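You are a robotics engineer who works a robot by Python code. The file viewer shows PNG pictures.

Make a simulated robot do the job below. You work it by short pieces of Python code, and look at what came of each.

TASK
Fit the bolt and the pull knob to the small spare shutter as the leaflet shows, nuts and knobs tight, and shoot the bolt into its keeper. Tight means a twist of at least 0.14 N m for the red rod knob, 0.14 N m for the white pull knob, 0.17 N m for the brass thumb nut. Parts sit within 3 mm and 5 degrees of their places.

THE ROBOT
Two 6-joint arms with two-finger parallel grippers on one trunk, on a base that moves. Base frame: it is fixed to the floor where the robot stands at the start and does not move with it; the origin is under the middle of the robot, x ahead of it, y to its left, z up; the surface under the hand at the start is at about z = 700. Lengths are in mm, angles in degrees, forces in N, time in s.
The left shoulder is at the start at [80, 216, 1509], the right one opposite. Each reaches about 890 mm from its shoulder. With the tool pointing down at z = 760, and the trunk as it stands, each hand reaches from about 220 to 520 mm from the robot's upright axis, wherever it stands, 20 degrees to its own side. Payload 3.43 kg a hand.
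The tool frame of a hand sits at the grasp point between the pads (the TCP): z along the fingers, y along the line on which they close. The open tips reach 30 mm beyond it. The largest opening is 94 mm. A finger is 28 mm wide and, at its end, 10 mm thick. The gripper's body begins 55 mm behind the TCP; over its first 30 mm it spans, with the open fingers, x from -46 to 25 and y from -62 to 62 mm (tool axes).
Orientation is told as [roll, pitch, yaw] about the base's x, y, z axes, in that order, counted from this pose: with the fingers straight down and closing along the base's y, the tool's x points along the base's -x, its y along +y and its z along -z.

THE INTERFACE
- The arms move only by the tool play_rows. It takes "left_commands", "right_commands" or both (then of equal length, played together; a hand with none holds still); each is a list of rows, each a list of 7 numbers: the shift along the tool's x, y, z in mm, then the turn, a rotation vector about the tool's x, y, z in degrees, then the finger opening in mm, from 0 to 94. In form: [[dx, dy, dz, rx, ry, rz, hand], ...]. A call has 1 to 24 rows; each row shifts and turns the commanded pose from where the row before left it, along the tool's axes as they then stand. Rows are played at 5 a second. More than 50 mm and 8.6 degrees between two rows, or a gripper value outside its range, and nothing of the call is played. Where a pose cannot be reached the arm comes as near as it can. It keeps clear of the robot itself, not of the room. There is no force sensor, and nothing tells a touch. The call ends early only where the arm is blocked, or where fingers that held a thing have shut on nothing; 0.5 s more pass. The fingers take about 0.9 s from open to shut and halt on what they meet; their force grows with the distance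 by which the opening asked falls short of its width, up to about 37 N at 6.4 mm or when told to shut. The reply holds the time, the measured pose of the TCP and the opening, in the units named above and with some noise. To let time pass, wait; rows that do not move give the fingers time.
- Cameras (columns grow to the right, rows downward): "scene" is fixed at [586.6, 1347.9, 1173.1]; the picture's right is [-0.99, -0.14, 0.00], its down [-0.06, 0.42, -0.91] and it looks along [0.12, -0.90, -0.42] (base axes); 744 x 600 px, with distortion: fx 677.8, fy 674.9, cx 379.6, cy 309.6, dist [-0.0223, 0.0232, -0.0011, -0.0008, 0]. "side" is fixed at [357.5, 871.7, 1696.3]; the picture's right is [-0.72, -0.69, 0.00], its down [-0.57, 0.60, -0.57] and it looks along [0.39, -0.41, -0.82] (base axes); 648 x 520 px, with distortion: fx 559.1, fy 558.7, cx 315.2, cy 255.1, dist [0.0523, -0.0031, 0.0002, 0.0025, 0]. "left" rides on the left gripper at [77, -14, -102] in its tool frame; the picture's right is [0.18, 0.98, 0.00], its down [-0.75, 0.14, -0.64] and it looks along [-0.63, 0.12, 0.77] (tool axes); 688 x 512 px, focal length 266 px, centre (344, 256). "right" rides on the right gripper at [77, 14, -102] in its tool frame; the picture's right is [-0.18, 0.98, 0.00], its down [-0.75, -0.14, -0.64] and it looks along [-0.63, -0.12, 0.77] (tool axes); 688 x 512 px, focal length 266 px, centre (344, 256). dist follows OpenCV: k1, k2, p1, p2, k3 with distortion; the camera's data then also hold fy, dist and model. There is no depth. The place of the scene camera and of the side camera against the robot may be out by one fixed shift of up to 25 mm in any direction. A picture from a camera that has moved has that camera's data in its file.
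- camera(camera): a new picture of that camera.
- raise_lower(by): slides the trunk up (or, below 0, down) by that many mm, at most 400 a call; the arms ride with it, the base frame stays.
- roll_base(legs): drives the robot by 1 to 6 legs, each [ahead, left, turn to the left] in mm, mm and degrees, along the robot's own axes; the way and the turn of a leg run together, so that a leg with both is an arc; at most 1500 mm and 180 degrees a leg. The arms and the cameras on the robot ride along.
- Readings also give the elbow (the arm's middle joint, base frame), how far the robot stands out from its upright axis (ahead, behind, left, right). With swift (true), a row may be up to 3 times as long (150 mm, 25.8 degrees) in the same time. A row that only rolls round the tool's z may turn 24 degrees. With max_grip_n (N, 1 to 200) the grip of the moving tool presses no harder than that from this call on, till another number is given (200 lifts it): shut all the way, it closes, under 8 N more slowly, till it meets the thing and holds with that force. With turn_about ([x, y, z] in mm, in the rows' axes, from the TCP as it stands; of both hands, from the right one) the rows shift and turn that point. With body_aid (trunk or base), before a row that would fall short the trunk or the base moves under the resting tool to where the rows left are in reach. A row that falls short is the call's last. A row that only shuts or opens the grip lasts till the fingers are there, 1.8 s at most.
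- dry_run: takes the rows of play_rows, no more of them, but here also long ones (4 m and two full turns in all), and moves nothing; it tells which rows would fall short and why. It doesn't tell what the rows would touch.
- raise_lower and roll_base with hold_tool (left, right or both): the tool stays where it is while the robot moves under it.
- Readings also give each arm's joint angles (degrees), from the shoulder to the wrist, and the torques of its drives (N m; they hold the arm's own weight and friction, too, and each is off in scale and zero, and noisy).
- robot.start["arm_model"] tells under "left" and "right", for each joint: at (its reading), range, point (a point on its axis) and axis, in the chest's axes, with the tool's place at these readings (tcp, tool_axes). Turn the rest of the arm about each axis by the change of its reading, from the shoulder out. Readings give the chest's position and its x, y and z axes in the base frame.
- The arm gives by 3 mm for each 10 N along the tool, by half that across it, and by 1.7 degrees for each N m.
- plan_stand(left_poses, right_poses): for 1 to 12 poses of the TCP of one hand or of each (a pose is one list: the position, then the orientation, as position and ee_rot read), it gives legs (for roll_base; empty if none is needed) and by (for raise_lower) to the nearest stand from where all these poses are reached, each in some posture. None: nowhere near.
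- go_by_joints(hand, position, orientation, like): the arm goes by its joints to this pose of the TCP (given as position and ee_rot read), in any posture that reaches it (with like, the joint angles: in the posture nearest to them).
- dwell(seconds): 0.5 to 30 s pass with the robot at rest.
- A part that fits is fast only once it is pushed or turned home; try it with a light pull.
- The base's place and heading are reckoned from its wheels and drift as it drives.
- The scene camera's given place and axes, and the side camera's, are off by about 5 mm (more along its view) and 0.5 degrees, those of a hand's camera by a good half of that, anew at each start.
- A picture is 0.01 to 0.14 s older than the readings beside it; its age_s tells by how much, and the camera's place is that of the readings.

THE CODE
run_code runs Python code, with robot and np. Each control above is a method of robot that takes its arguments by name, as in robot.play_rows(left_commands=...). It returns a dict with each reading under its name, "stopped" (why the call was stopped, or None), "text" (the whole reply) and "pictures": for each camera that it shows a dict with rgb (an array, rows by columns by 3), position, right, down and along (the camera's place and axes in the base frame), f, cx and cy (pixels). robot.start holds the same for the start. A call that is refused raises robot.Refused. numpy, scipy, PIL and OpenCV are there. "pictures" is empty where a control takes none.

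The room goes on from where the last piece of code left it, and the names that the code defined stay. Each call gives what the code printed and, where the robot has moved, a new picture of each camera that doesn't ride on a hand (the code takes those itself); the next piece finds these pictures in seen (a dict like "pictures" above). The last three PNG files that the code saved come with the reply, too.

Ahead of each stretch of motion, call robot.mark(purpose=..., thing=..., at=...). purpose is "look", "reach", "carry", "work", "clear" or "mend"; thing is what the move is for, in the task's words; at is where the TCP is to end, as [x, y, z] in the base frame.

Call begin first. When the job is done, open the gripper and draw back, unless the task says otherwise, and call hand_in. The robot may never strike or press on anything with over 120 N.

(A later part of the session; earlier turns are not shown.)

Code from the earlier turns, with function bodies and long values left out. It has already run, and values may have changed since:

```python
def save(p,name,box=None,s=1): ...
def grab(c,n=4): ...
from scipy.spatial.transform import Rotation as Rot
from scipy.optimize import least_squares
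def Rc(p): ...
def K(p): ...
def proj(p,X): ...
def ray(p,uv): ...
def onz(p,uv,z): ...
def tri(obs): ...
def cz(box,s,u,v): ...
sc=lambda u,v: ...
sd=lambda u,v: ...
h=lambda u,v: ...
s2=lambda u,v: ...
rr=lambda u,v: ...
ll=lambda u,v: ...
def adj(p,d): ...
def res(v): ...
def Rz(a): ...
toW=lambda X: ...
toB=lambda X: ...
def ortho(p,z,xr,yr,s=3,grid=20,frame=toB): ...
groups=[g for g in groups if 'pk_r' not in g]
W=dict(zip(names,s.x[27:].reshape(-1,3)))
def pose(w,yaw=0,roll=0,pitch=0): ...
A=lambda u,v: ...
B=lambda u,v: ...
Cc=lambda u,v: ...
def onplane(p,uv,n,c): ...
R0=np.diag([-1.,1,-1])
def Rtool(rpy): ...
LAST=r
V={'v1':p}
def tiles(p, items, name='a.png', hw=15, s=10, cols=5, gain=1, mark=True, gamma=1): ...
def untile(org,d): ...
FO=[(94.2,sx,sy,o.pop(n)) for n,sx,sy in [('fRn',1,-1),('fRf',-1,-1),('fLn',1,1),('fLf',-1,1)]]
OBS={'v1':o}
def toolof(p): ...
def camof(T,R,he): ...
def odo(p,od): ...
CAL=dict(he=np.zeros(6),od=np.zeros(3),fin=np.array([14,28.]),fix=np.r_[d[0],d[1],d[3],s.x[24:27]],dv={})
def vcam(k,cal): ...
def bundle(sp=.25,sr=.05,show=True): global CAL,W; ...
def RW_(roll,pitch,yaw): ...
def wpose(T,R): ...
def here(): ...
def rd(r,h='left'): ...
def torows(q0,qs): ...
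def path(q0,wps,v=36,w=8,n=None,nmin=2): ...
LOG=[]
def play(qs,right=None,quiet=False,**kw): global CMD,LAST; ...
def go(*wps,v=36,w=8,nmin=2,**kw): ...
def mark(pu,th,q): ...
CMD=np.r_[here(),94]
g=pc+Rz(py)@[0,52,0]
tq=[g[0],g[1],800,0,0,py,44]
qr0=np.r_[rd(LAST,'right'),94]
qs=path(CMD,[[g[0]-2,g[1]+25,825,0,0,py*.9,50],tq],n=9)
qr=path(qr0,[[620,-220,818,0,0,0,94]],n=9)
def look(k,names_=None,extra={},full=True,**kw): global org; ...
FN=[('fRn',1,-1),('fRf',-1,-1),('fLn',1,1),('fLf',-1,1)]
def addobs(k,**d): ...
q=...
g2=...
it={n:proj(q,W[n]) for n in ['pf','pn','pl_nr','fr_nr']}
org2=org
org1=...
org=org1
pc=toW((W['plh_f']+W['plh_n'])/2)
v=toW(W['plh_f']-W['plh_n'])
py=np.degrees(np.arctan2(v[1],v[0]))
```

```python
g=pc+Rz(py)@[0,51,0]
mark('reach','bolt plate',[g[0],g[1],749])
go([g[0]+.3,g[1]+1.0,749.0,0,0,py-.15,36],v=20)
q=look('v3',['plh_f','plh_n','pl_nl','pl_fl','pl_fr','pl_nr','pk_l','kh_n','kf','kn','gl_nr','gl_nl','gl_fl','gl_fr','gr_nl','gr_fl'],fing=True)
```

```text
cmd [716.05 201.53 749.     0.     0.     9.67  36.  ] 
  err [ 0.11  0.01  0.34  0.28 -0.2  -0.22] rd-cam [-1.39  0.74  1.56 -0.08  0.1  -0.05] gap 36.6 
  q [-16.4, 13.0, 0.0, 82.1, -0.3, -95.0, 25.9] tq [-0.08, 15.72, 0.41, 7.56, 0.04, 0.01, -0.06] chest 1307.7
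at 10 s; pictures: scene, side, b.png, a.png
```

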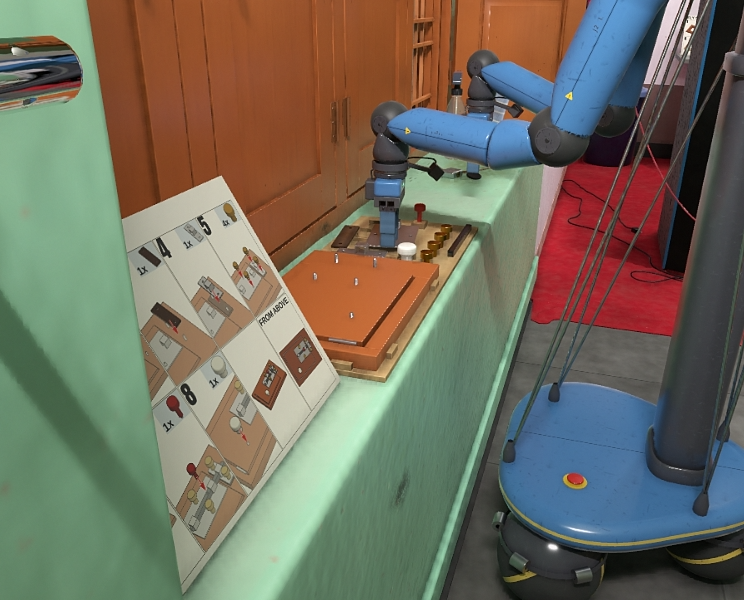

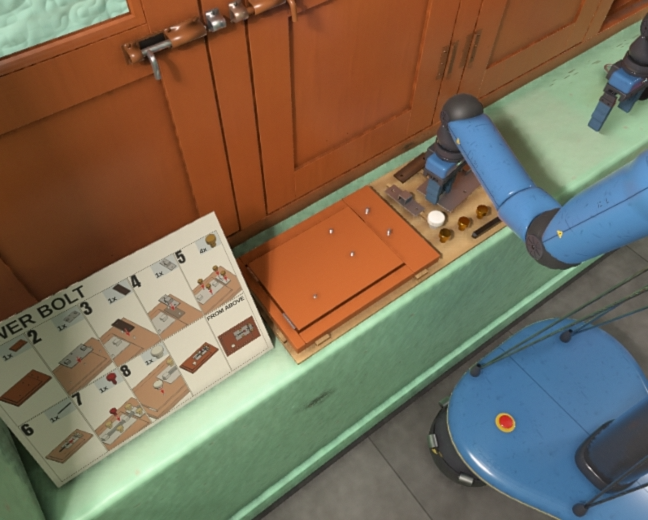

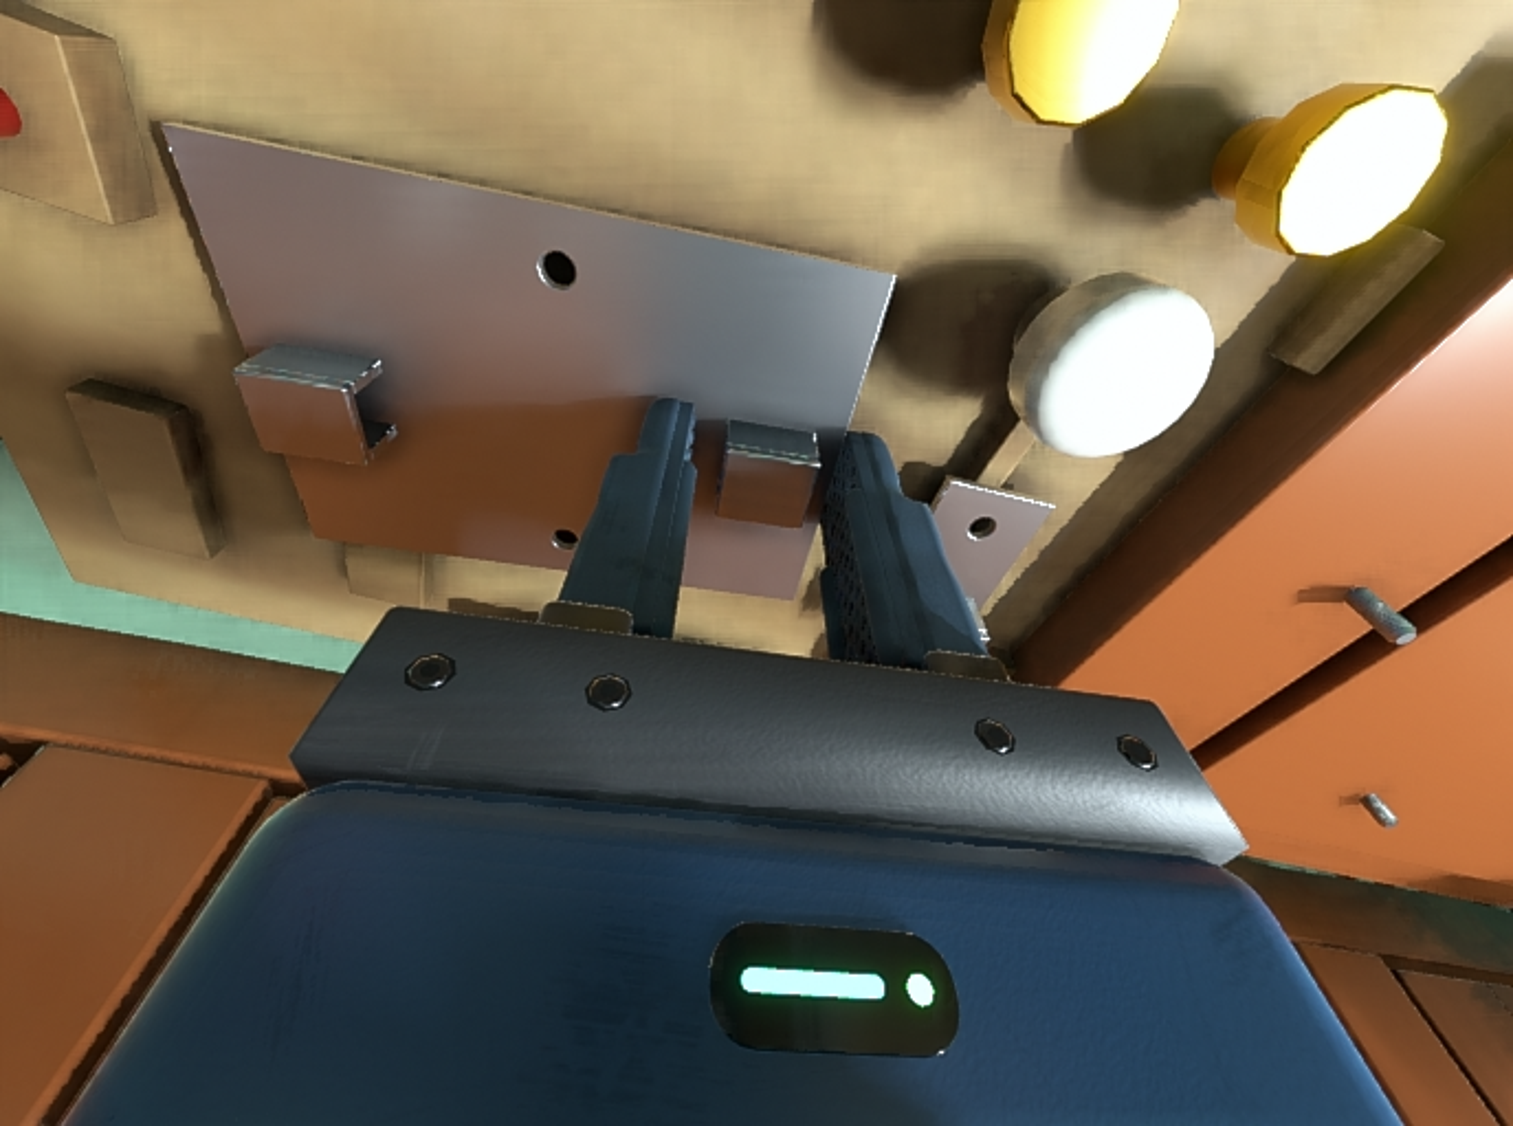

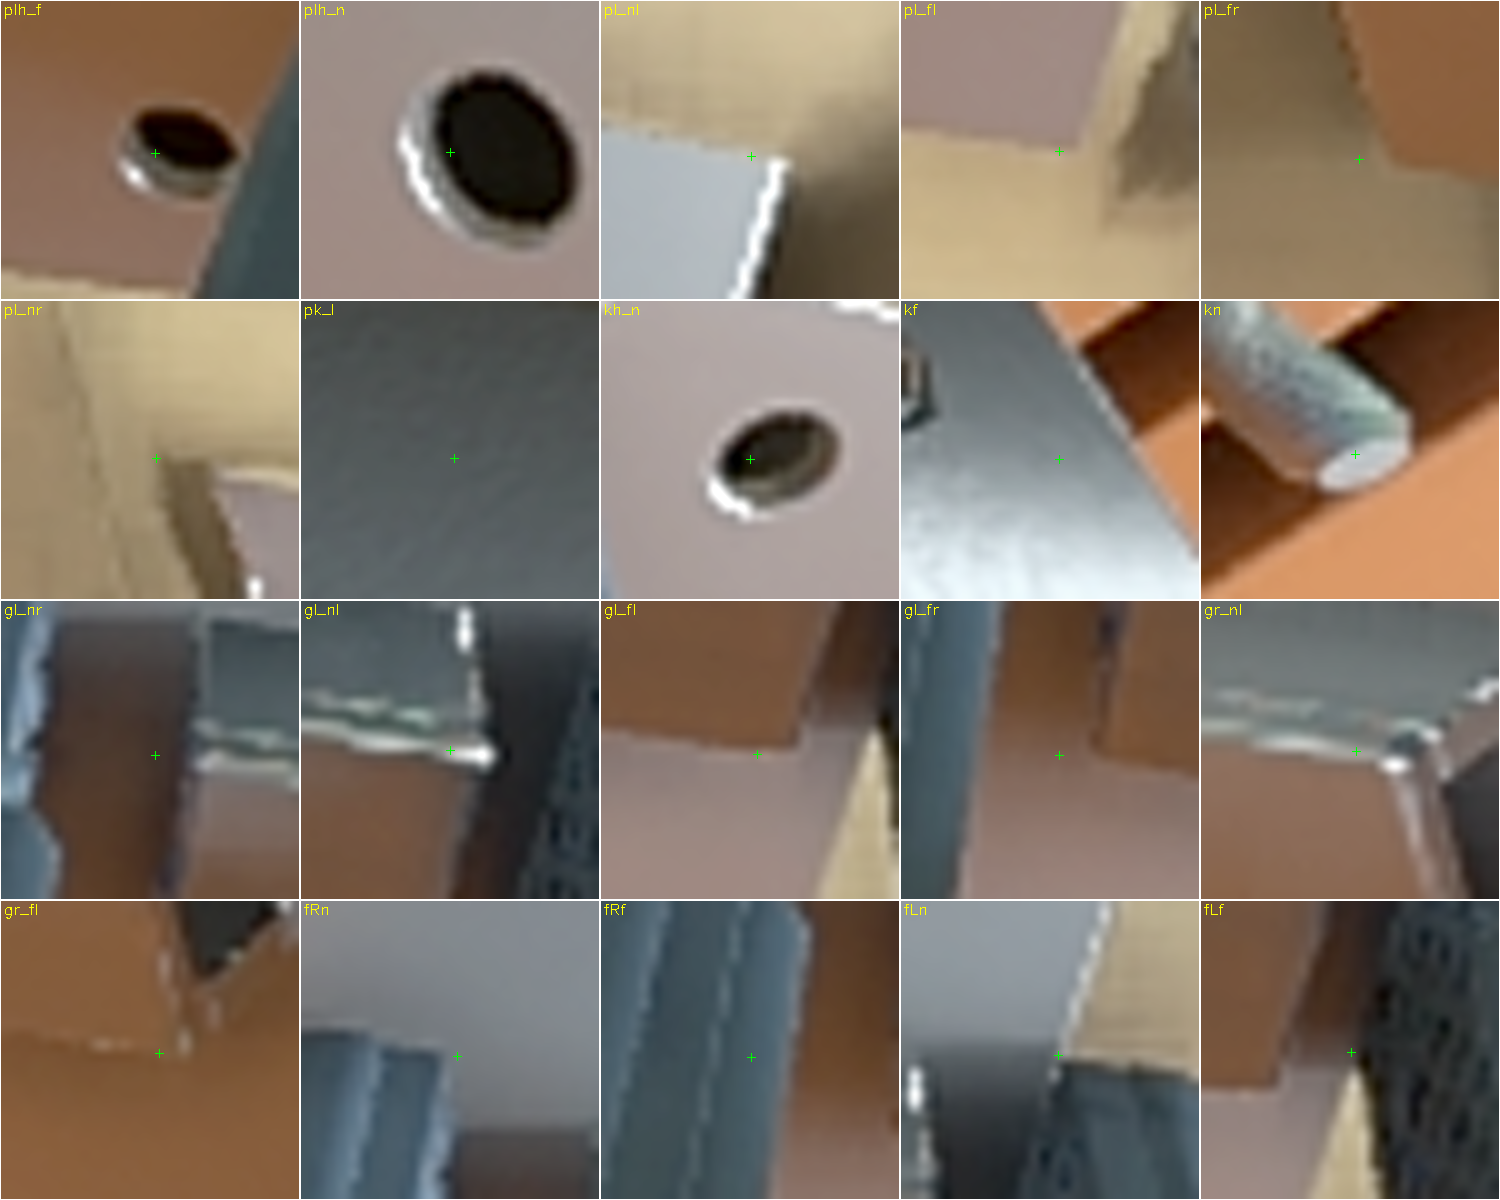

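```python
addobs('v3',plh_f=(178,153),plh_n=(489,159),pl_nl=(787,158),pl_fl=(1079,154),pl_fr=(1392,166),pl_nr=(212,476),kh_n=(773,464),kn=(1363,466),gl_nr=(192,759),gl_nl=(488,756),gl_fl=(796,753),gl_fr=(1092,760),gr_nl=(1400,762),gr_fl=(188,1057),fRn=(443,1052),fLn=(1063,1060),fLf=(1358,1058))
VP={}
def avgpose(c,H,r):
    A=np.array([c[:6],H,rd(r)]);A[:,5]=c[5]+(A[:,5]-c[5]+180)%360-180;return A.mean(0)
VP['v2']=(avgpose(*LOG[0]),LOG[0][0]);VP['v3']=(avgpose(*LOG[1]),LOG[1][0])
VP['v1']=(np.array([710.46,367.63,856.2,-.06,.01,-.14]),np.array([710.54,367.35,855.24,-0.12,0.02,-0.08,94]))
def vtool(k,cal):
    T,R=(toB(VP[k][0][:3]),RW_(*VP[k][0][3:])) if k in VP else toolof(V[k])
    e=cal['dv'].get(k,np.zeros(6));return T+e[:3],Rot.from_rotvec(np.radians(e[3:])).as_matrix()@R
def vcam(k,cal):
    p=V[k]
    if k in('scene','side','right'):
        i=['scene','side','right'].index(k);dd=cal['fix'][6*i:6*i+6].copy()
        if i<2: dd[:3]+=cal['fix'][18:]
        return odo(adj(p,dd),cal['od'])
    q=camof(*vtool(k,cal),cal['he']);q['rgb']=p['rgb']
    return odo(q,cal['od']) if k=='left' else q
_look=look
def look(k,*a,**kw):
    VP[k]=(avgpose(*LOG[-1]),CMD.copy());return _look(k,*a,**kw)
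bundle(sp=.6,sr=.12)
print()
for k in VP: print(k,wpose(*vtool(k,CAL)),wpose(*vtool(k,CAL))-VP[k][1][:6])
pc=toW((W['plh_f']+W['plh_n'])/2);v=toW(W['plh_f']-W['plh_n']);py=np.degrees(np.arctan2(v[1],v[0]));print('\n',pc,py)
for n in list(g2)+['pl_nl','pl_fl','pl_nr','pl_fr']: print(n,(toW(W[n])-pc)@Rz(py))
print((wpose(*vtool('v3',CAL))[:3]-pc)@Rz(py))
```

```text
v1 rms 0.38 dv [-0.15  0.21  0.27 -0.02  0.1   0.11] {'gr_fl': array([-1.6,  0.1])}
left rms 0.25 dv [-0.07  0.01  0.11  0.08  0.01 -0.09] {}
v2 rms 0.20 dv [-0.16  0.32 -0.27 -0.03 -0.05 -0.11] {}
v3 rms 0.22 dv [ 0.29 -0.65 -0.01  0.07 -0.02 -0.01] {}
fin [-0.2   0.31] fin [-0.33  1.67] fin [ 0.57 -0.08] fin [ 0.05 -0.06] fin [1.06 0.34] fin [ 0.07 -0.37] fin [-0.67 -0.45] fin [1.44 0.42] fin [-0.35 -0.46] fin [-0.68 -0.35] 
cost 80.79211960131826 421 he [-2.47 -0.97 -0.32  0.03  0.07 -0.01] +- [0.42 0.39 1.75 0.12 0.13 0.14] od [ 1.67 -1.75 -0.19] fin [13.64 27.96]
fr_fr [827.08 318.9  730.9 ]; fr_nl [588.67 679.6  730.92]; fr_nr [589.14 319.15 730.92]; gl_fl [723.01 214.09 734.01]; gl_fr [726.69 192.87 734.01]; gl_nl [704.7  210.98 734.  ]; gl_nr [708.44 189.71 733.99]; gr_fl [740.2  113.71 733.98]; gr_fr [744.04  92.37 734.  ]; gr_nl [721.92 110.39 734.01]; gr_nr [725.85  89.25 734.  ]; kf [764.01 370.17 748.35]; kh_f [787.38 272.87 718.77]; kh_n [715.56 267.31 718.75]; kn [692.09 370.06 748.38]; lf_nl [615.95 656.34 736.56]; lf_nr [616.28 394.37 736.56]; n1 [622.36 273.28 735.49]; n2 [622.33 218.37 735.49]; n3 [622.3  163.41 735.5 ]; n4 [622.3  108.46 735.49]; peg [622.56  46.18 710.82]; pf [764.13 467.84 748.16]; pk_l [812.31 225.   715.07]; pk_r [815.67 153.92 725.94]; pl_fl [759.66 228.3  718.86]; pl_fr [782.94  90.7  718.87]; pl_nl [665.13 212.38 718.86]; pl_nr [688.44  75.   718.85]; plh_f [759.62 157.54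 718.87]; plh_n [688.61 145.46 718.87]; pn [692.2  468.01 748.18]; red [694.99  48.95 756.99]; rodh [589.45 122.32 721.75]; tray_fr [842.06   6.93 706.7 ]; tray_nl [572.67 689.01 706.68]; tray_nr [572.68   8.49 706.69]; w [656.78 588.41 744.94]; white [664.03 261.01 737.95]; 
v2 [715.01 201.62 800.15   0.05   0.03   9.79] [-0.6  -0.41  0.15  0.05  0.03  0.01]
v3 [716.07 201.19 749.74   0.23  -0.12   9.5 ] [ 0.01 -0.34  0.74  0.23 -0.12 -0.17]
v1 [710.28 367.81 856.47  -0.09   0.11  -0.03] [-0.26  0.46  1.23  0.03  0.09  0.05]

 [724.12 151.5  718.87] 9.654056194426218
gl_nr [-9.04 40.29 15.12]
gl_nl [-9.17 61.89 15.13]
gl_fl [ 9.41 61.89 15.14]
gl_fr [ 9.47 40.35 15.13]
gr_nr [ -8.73 -61.66  15.13]
gr_nl [ -9.06 -40.16  15.14]
gr_fl [  9.52 -39.96  15.11]
gr_fr [  9.72 -61.64  15.13]
pl_nl [-47.94  69.9   -0.01]
pl_fl [47.92 69.74 -0.01]
pl_nr [-48.   -69.44  -0.02]
pl_fr [ 47.79 -69.81  -0.  ]
[ 0.4  50.33 30.86]
at 10 s; pictures: none, as the robot has not moved
```

```python
def grip(gp,**kw):
    q=CMD.copy();q[6]=gp;return play([q],**kw)
def rel(dx=0,dy=0,dz=0,dyaw=0,gap=None,base=None,droll=0,dpitch=0):
    q=(CMD if base is None else np.array(base,float)).copy();q[:6]+=[dx,dy,dz,droll,dpitch,dyaw]
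    if gap is not None:q[6]=gap
    return q
grip(0)
PLM={'plh_f':(36,0,0),'plh_n':(-36,0,0),'pl_nl':(-48,70,0),'pl_fl':(48,70,0),'pl_fr':(48,-70,0),'pl_nr':(-48,-70,0),'gl_nr':(-9.2,40.2,15.1),'gl_nl':(-9.2,61.8,15.1),'gl_fl':(9.4,61.8,15.1),'gl_fr':(9.4,40.2,15.1),'gr_nl':(-9.1,-40.2,15.1),'gr_fl':(9.5,-40,15.1)}
q=look('v4',list(PLM)+['kn','kh_n','pf'],fing=True)
```

```text
cmd [716.05 201.53 749.     0.     0.     9.67   0.  ] 
  err [ 0.9  -1.06 -0.26  0.02 -0.25 -0.23] rd-cam [-1.98  1.84  2.06 -0.02 -0.05 -0.04] gap 21.8 
  q [-16.3, 13.0, 0.0, 82.1, -0.1, -94.9, 25.9] tq [-0.36, 16.09, 0.42, 6.73, -0.02, -0.08, -0.05] chest 1307.7
at 11 s; pictures: scene, side, b.png, a.png
```

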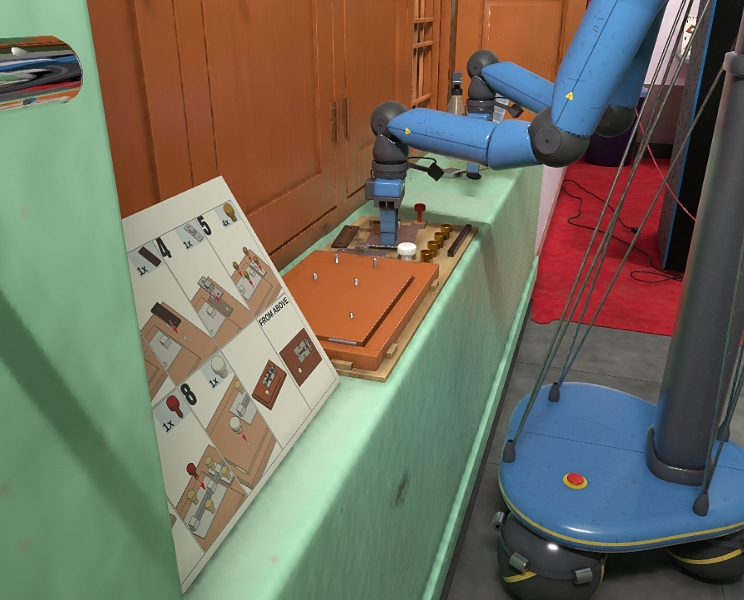

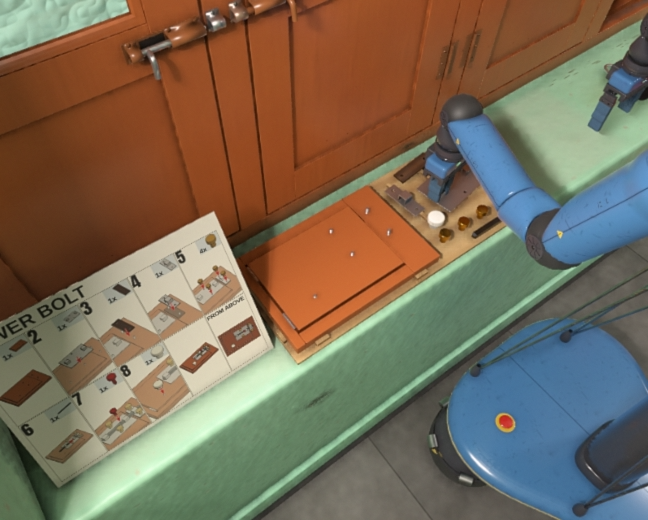

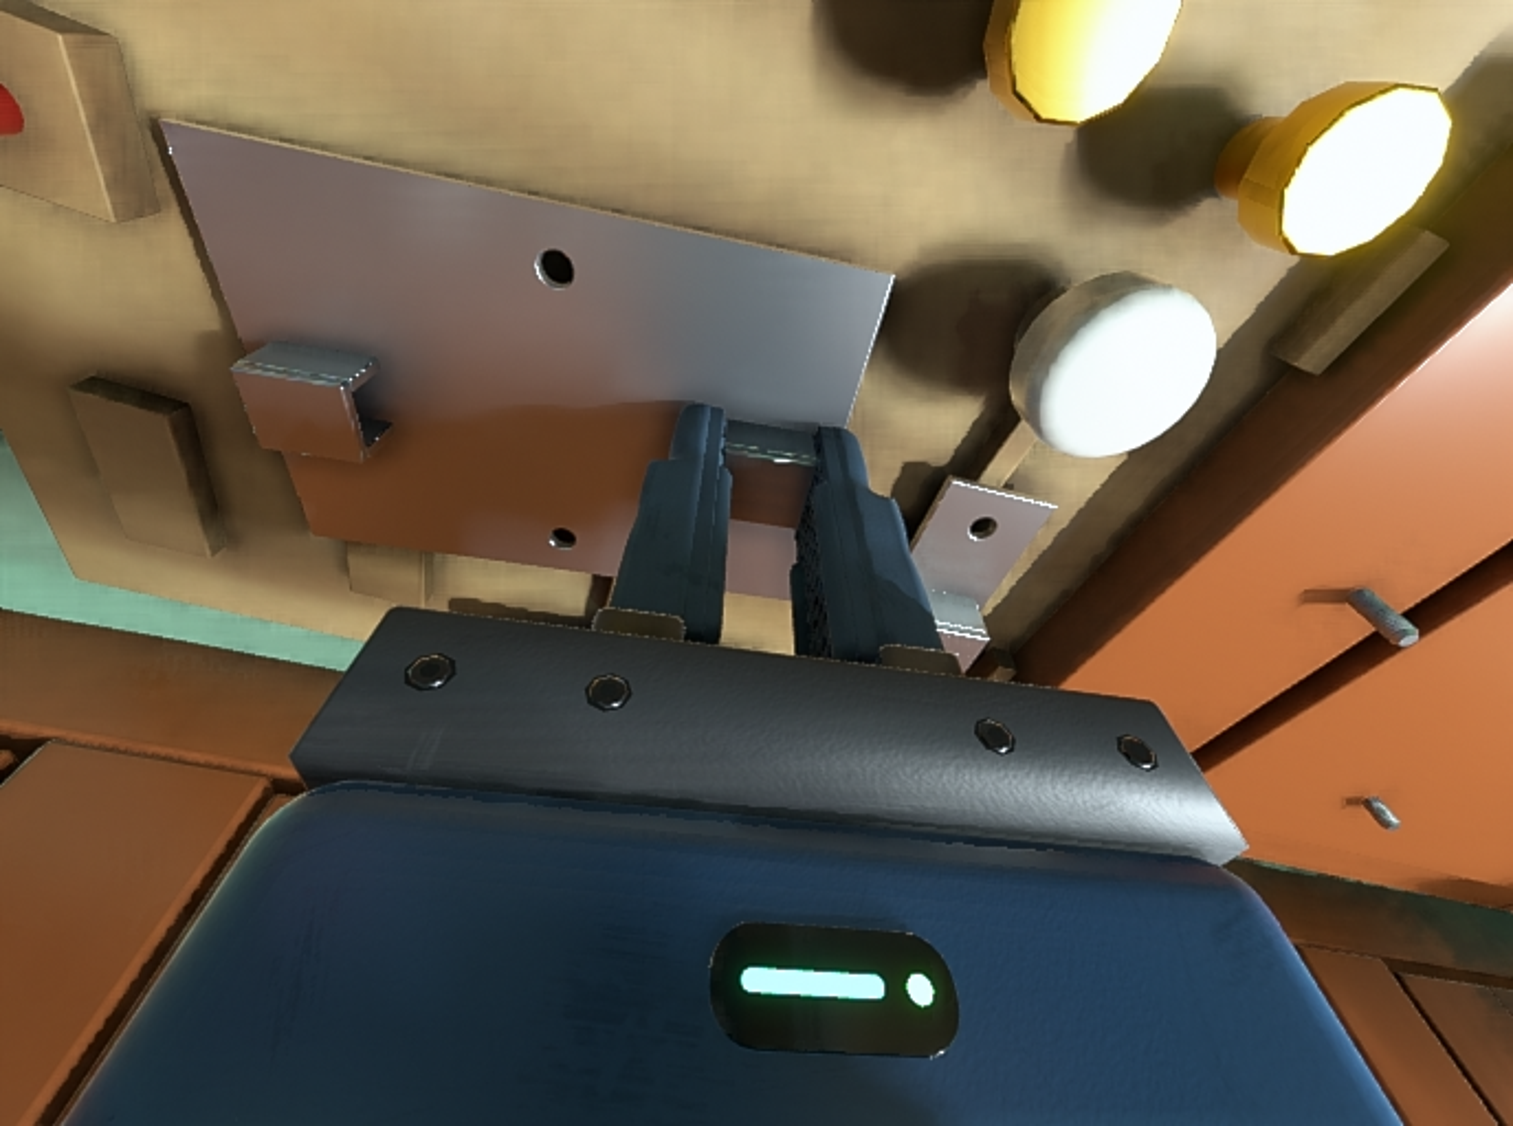

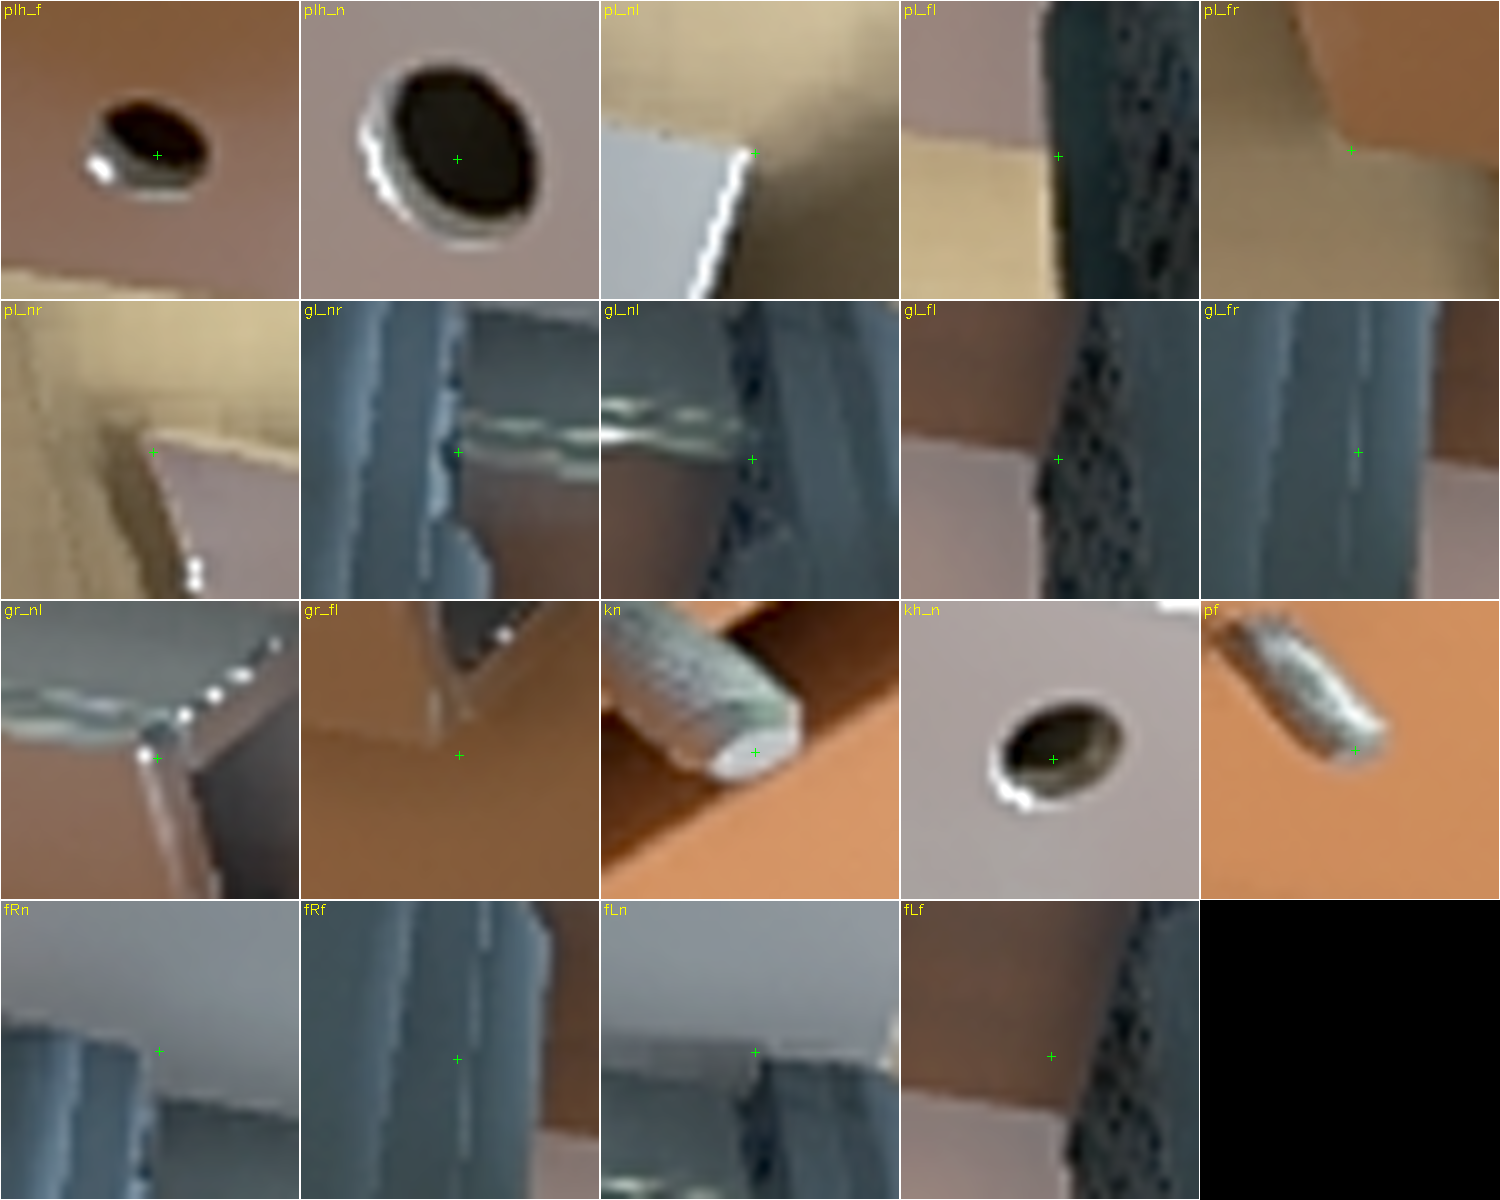

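```python
def hcam(): return camof(np.zeros(3),R0,CAL['he'])   # camera in the hand frame (x ahead, y left, z up at yaw 0)
def Re(a): return Rot.from_euler('xyz',a,degrees=True).as_matrix()
def place(e,M): return np.asarray(M,float)@Re(e[3:6]).T+e[:3]
def pnp(model,o,e0,sig=[20,20,20,10,10,10]):
    ns=[n for n in o if n in model];M=np.array([model[n] for n in ns]);U=np.array([o[n] for n in ns]);q=hcam();e0=np.array(e0,float)
    s=least_squares(lambda e:np.r_[(proj(q,place(e,M))-U).ravel()/.4,(e-e0)/sig],e0,loss='soft_l1')
    print('in hand',s.x,'rms',(s.fun[:-6].std()*.4).round(2));return s.x
o=untile(org,dict(plh_f=(147,151),plh_n=(448,156),pl_nl=(750,149),pl_fr=(1342,145),pl_nr=(143,440),gr_nl=(148,753),gr_fl=(440,746)))
E=pnp(PLM,o,[0,-51,-31,0,0,0])
mark('carry','bolt plate',[728,519,770])
go(rel(dz=48),v=14)
def looki(k,model,E,stat=[],**kw):
    global org
    q=look(k);it={n:proj(hcam(),place(E,model[n])) for n in model};it.update({n:proj(q,W[n]) for n in stat})
    org=tiles(q,it,**{'gamma':.7,**kw});return q
PLV={n:PLM[n] for n in o}
q=looki('v5',PLV,E,['kn','pf','pn'])
```

```text
in hand [ -0.4  -51.08 -30.69   0.48  -0.16   0.09] rms 0.29
cmd [716.05 201.53 797.     0.     0.     9.67   0.  ] 
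  err [-1.29 -0.57  0.33  0.61 -0.2  -0.22] rd-cam [ 1.52 -0.24  0.07 -0.01 -0.   -0.05] gap 21.9 
  q [-16.6, 13.4, 0.0, 90.2, -0.6, -103.6, 25.9] tq [-0.11, 20.49, 0.42, 9.95, 0.16, 0.01, -0.04] chest 1308.7
at 12 s; pictures: scene, side, b.png, a.png
```

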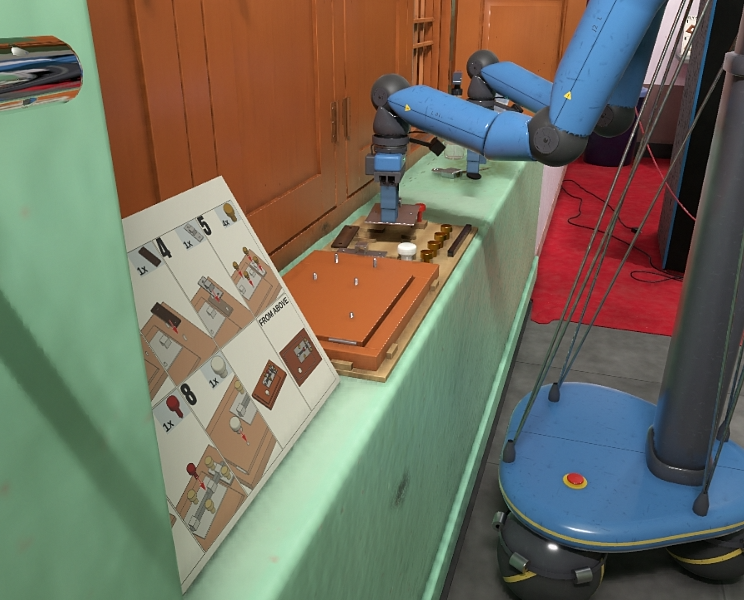

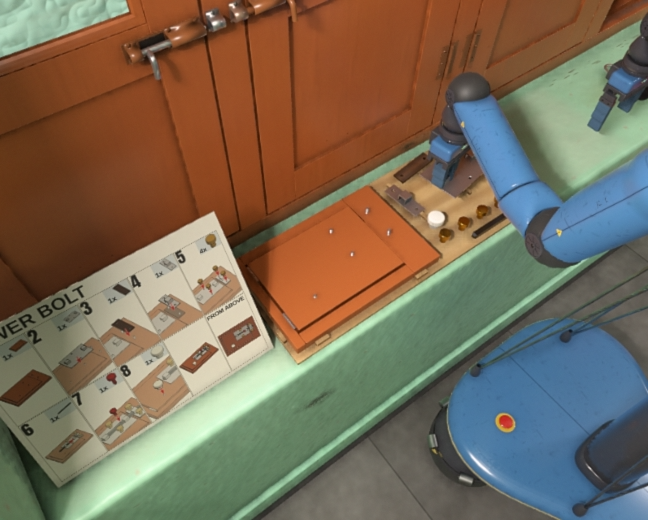

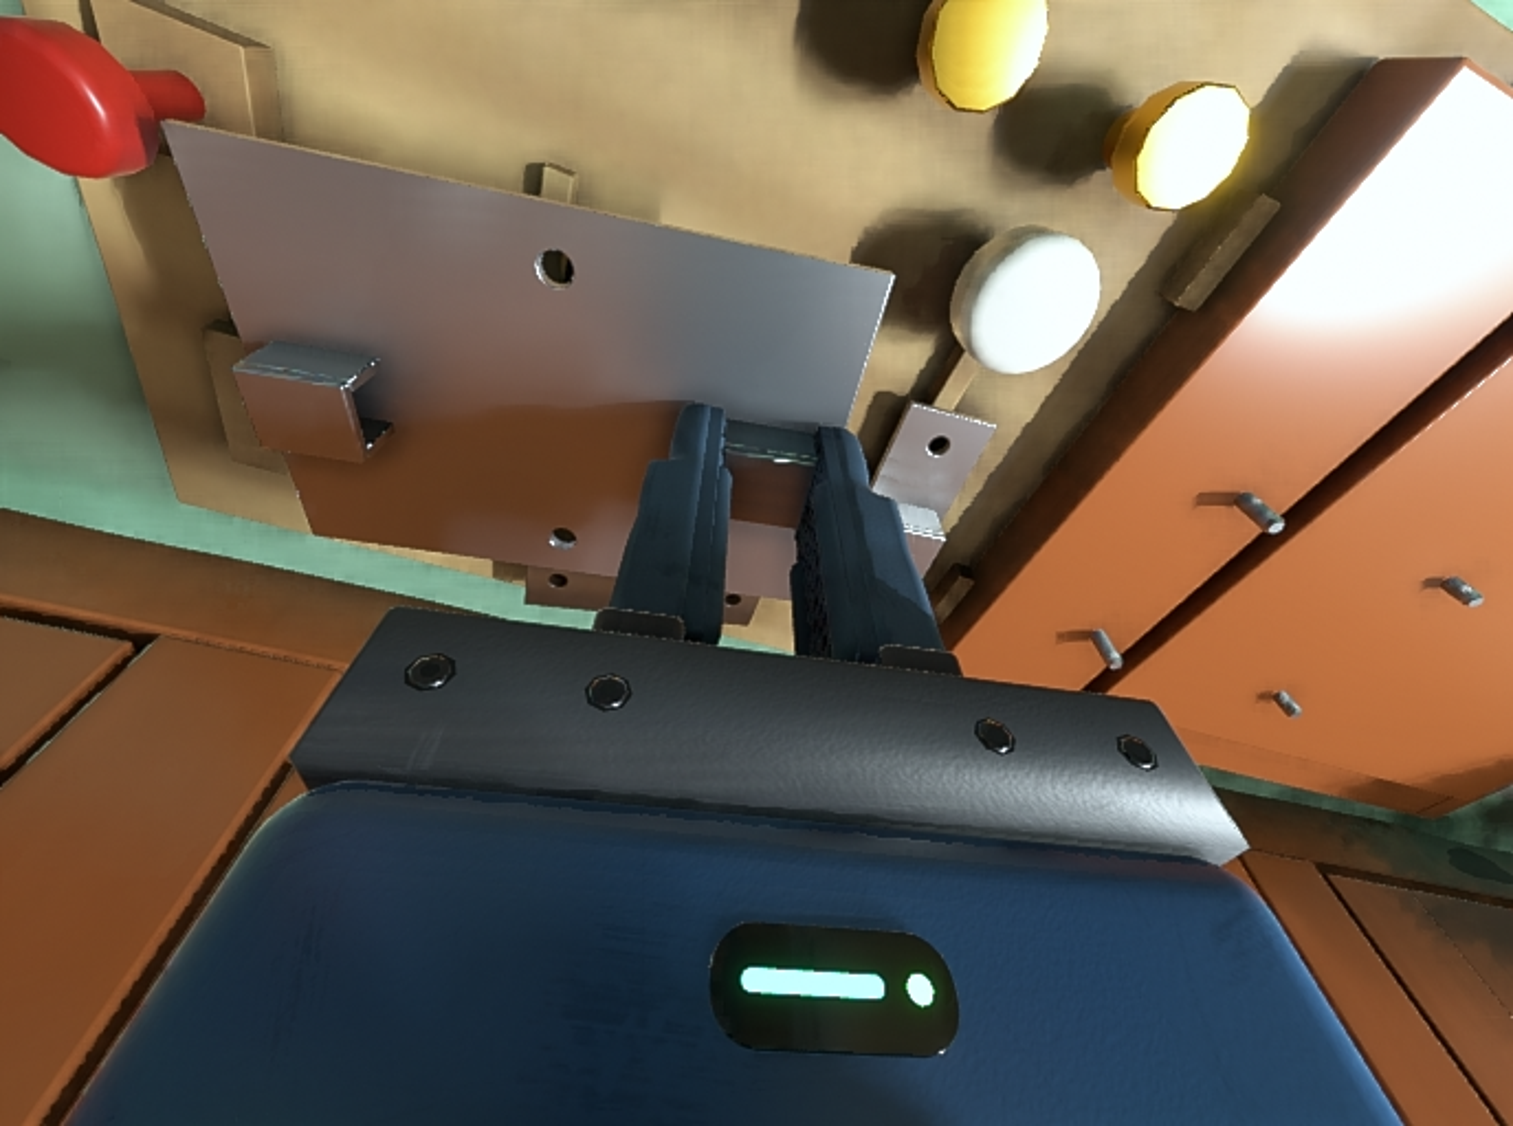

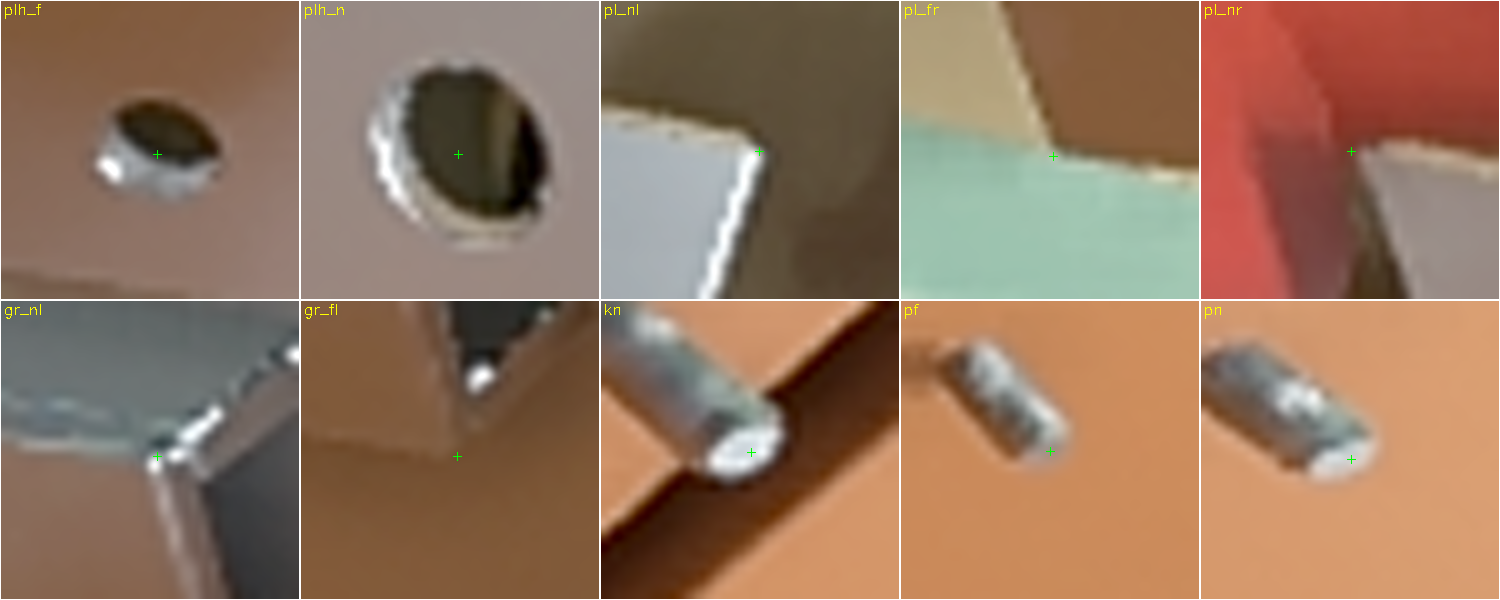

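```python
addobs('v5',kn=(743,453),pf=(1046,443),pn=(1343,458))
def handfor(part,E,gap=0):
    part=np.asarray(part,float);Rh=Re(part[3:6])@Re(E[3:6]).T
    return np.r_[part[:3]-Rh@E[:3],Rot.from_matrix(Rh).as_euler('xyz',degrees=True),gap]
def pair(a,b):
    v=toW(W[a]-W[b]);return toW((W[a]+W[b])/2),np.degrees(np.arctan2(v[1],v[0]))
c,yw=pair('pf','pn');print(c,yw)
t=handfor([c[0],c[1],754,-.4,0,yw],E);print(t)
mark('carry','bolt plate',rel(dz=-14,base=t))
go([t[0]-1,t[1]-30,797,t[3],t[4],t[5]+1,0],t,v=30)
q=looki('v6',PLV,E,['kn','kf','pf','pn','w','lf_nr','lf_nl','fr_fr'])
```

```text
[728.16 467.92 748.17] -0.135588133672937
[728.86 519.47 783.9   -0.88   0.16  -0.23   0.  ]
cmd [728.86 519.47 783.9   -0.88   0.16  -0.23   0.  ] 
  err [ 0.03 -0.34 -0.26  0.28 -0.07  0.19] rd-cam [ 0.12  2.2   0.66 -0.1   0.01 -0.16] gap 21.9 
  q [24.5, 19.5, 0.0, 79.0, 0.5, -98.8, -24.4] tq [-0.22, 23.6, 0.39, 9.31, 0.08, -0.02, -0.07] chest 1308.7
at 15 s; pictures: scene, side, b.png, a.png
```

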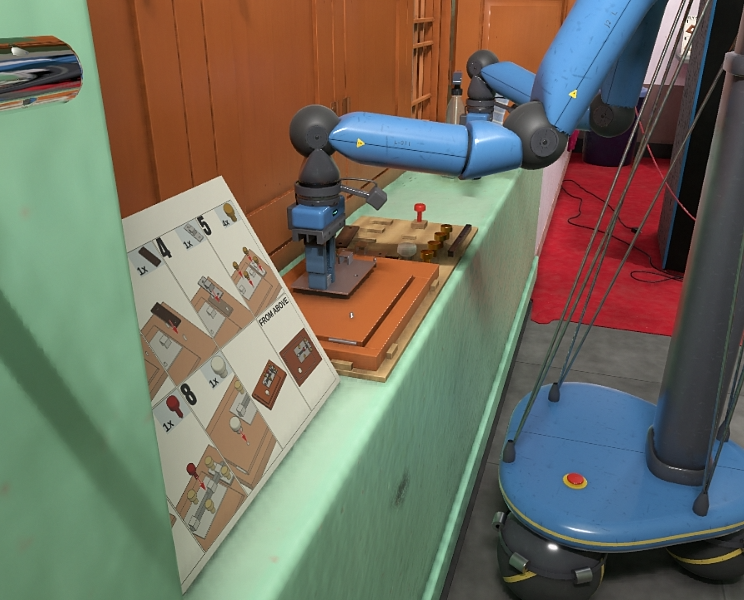

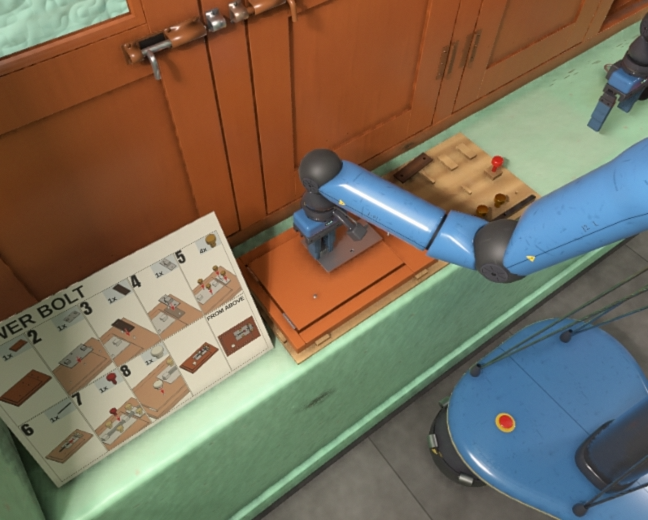

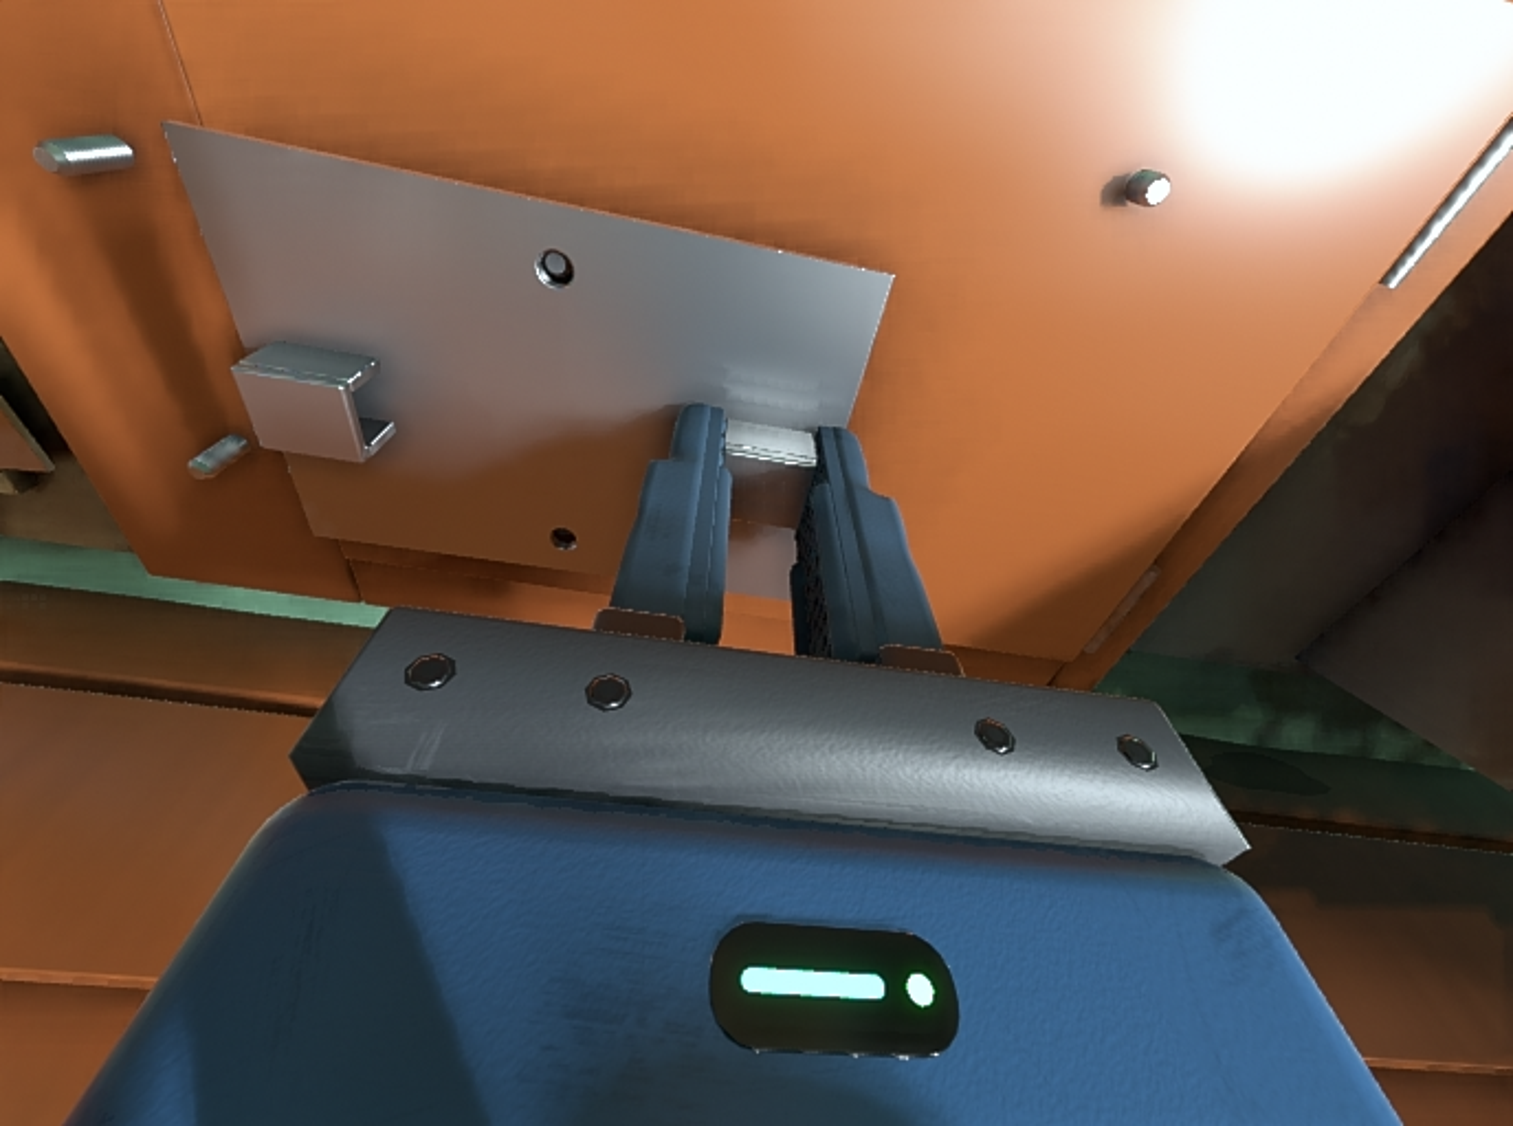

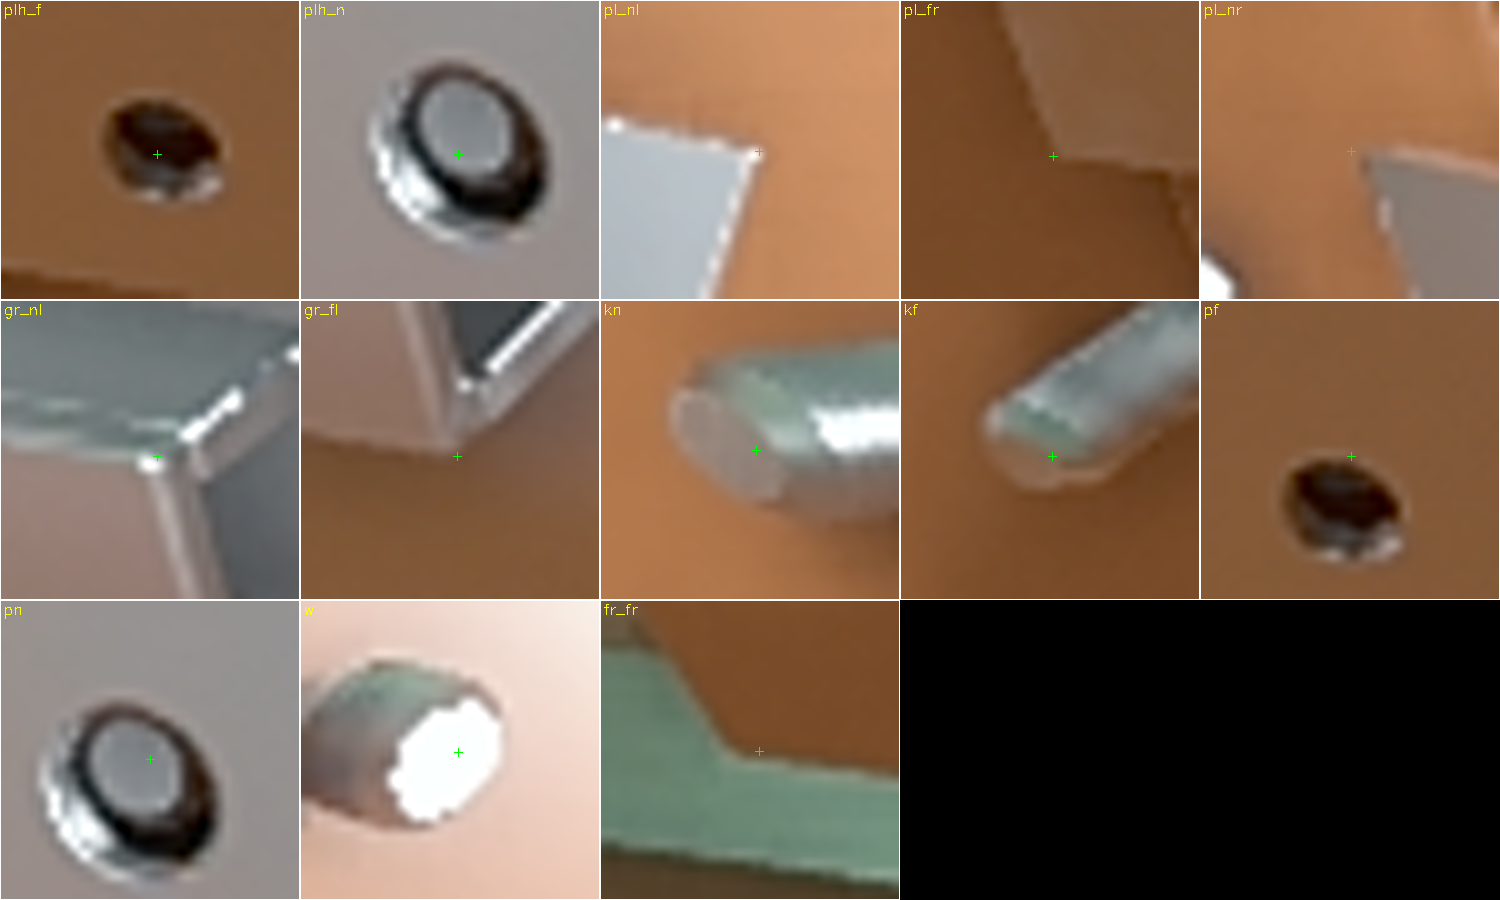

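```python
o=untile(org,dict(plh_f=(162,151),plh_n=(460,156),pl_nl=(760,149),pl_fr=(1054,156),pl_nr=(1361,152),gr_nl=(157,463),gr_fl=(452,455)))
E=pnp(PLM,o,E)
addobs('v6',kn=(727,446),kf=(1030,460),pn=(136,767),w=(445,761),fr_fr=(730,758))
bundle(sp=.5,sr=.1,show=['kn','kf','pn','pf','w','fr_fr','lf_nr'])
def partpose(k,E):
    H=wpose(*vtool(k,CAL));return np.r_[place(H,E[:3]),Rot.from_matrix(Re(H[3:])@Re(E[3:])).as_euler('xyz',degrees=True)]
print('\n',partpose('v6',E),pair('pf','pn'),wpose(*vtool('v6',CAL))-CMD[:6])
```

```text
in hand [ -0.39 -51.02 -30.68   0.64  -0.33   0.14] rms 0.32
v1 rms 0.38 dv [-0.1  -0.05  0.34 -0.05  0.07  0.07] {'gr_fl': array([-1.6,  0.1])}
left rms 0.26 dv [-0.04 -0.    0.1   0.05 -0.   -0.07] {}
v2 rms 0.20 dv [-0.1   0.22 -0.25 -0.05 -0.03 -0.13] {}
v3 rms 0.22 dv [ 0.3  -0.7   0.04  0.04 -0.02 -0.02] {}
v5 rms 0.25 dv [-0.12  0.04  0.13  0.03 -0.02 -0.02] {}
v6 rms 0.11 dv [ 0.03  0.28 -0.3   0.05  0.02  0.08] {}
fin [-0.21  0.36] fin [-0.34  1.76] fin [ 0.56 -0.12] fin [ 0.04 -0.08] fin [1.07 0.37] fin [ 0.07 -0.39] fin [-0.66 -0.44] fin [1.46 0.45] fin [-0.35 -0.47] fin [-0.67 -0.33] 
cost 84.81001606821957 449 he [-2.52 -1.12 -0.4  -0.03  0.1  -0.01] +- [0.38 0.31 1.78 0.09 0.11 0.1 ] od [ 2.08 -2.25 -0.23] fin [13.65 27.89]
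kn [692.17 369.86 748.64]; kf [764.06 369.89 748.61]; pn [692.4  467.81 748.52]; pf [764.22 467.52 748.48]; w [657.03 588.   745.38]; fr_fr [826.87 318.51 731.46]; lf_nr [616.45 394.17 736.98]; 
 [728.36 468.88 753.57  -0.04  -0.18   0.07] (array([728.31, 467.66, 748.5 ]), np.float64(-0.23209720350291316)) [ 0.03  0.79 -0.25  0.21 -0.01  0.15]
at 15 s; pictures: none, as the robot has not moved
```

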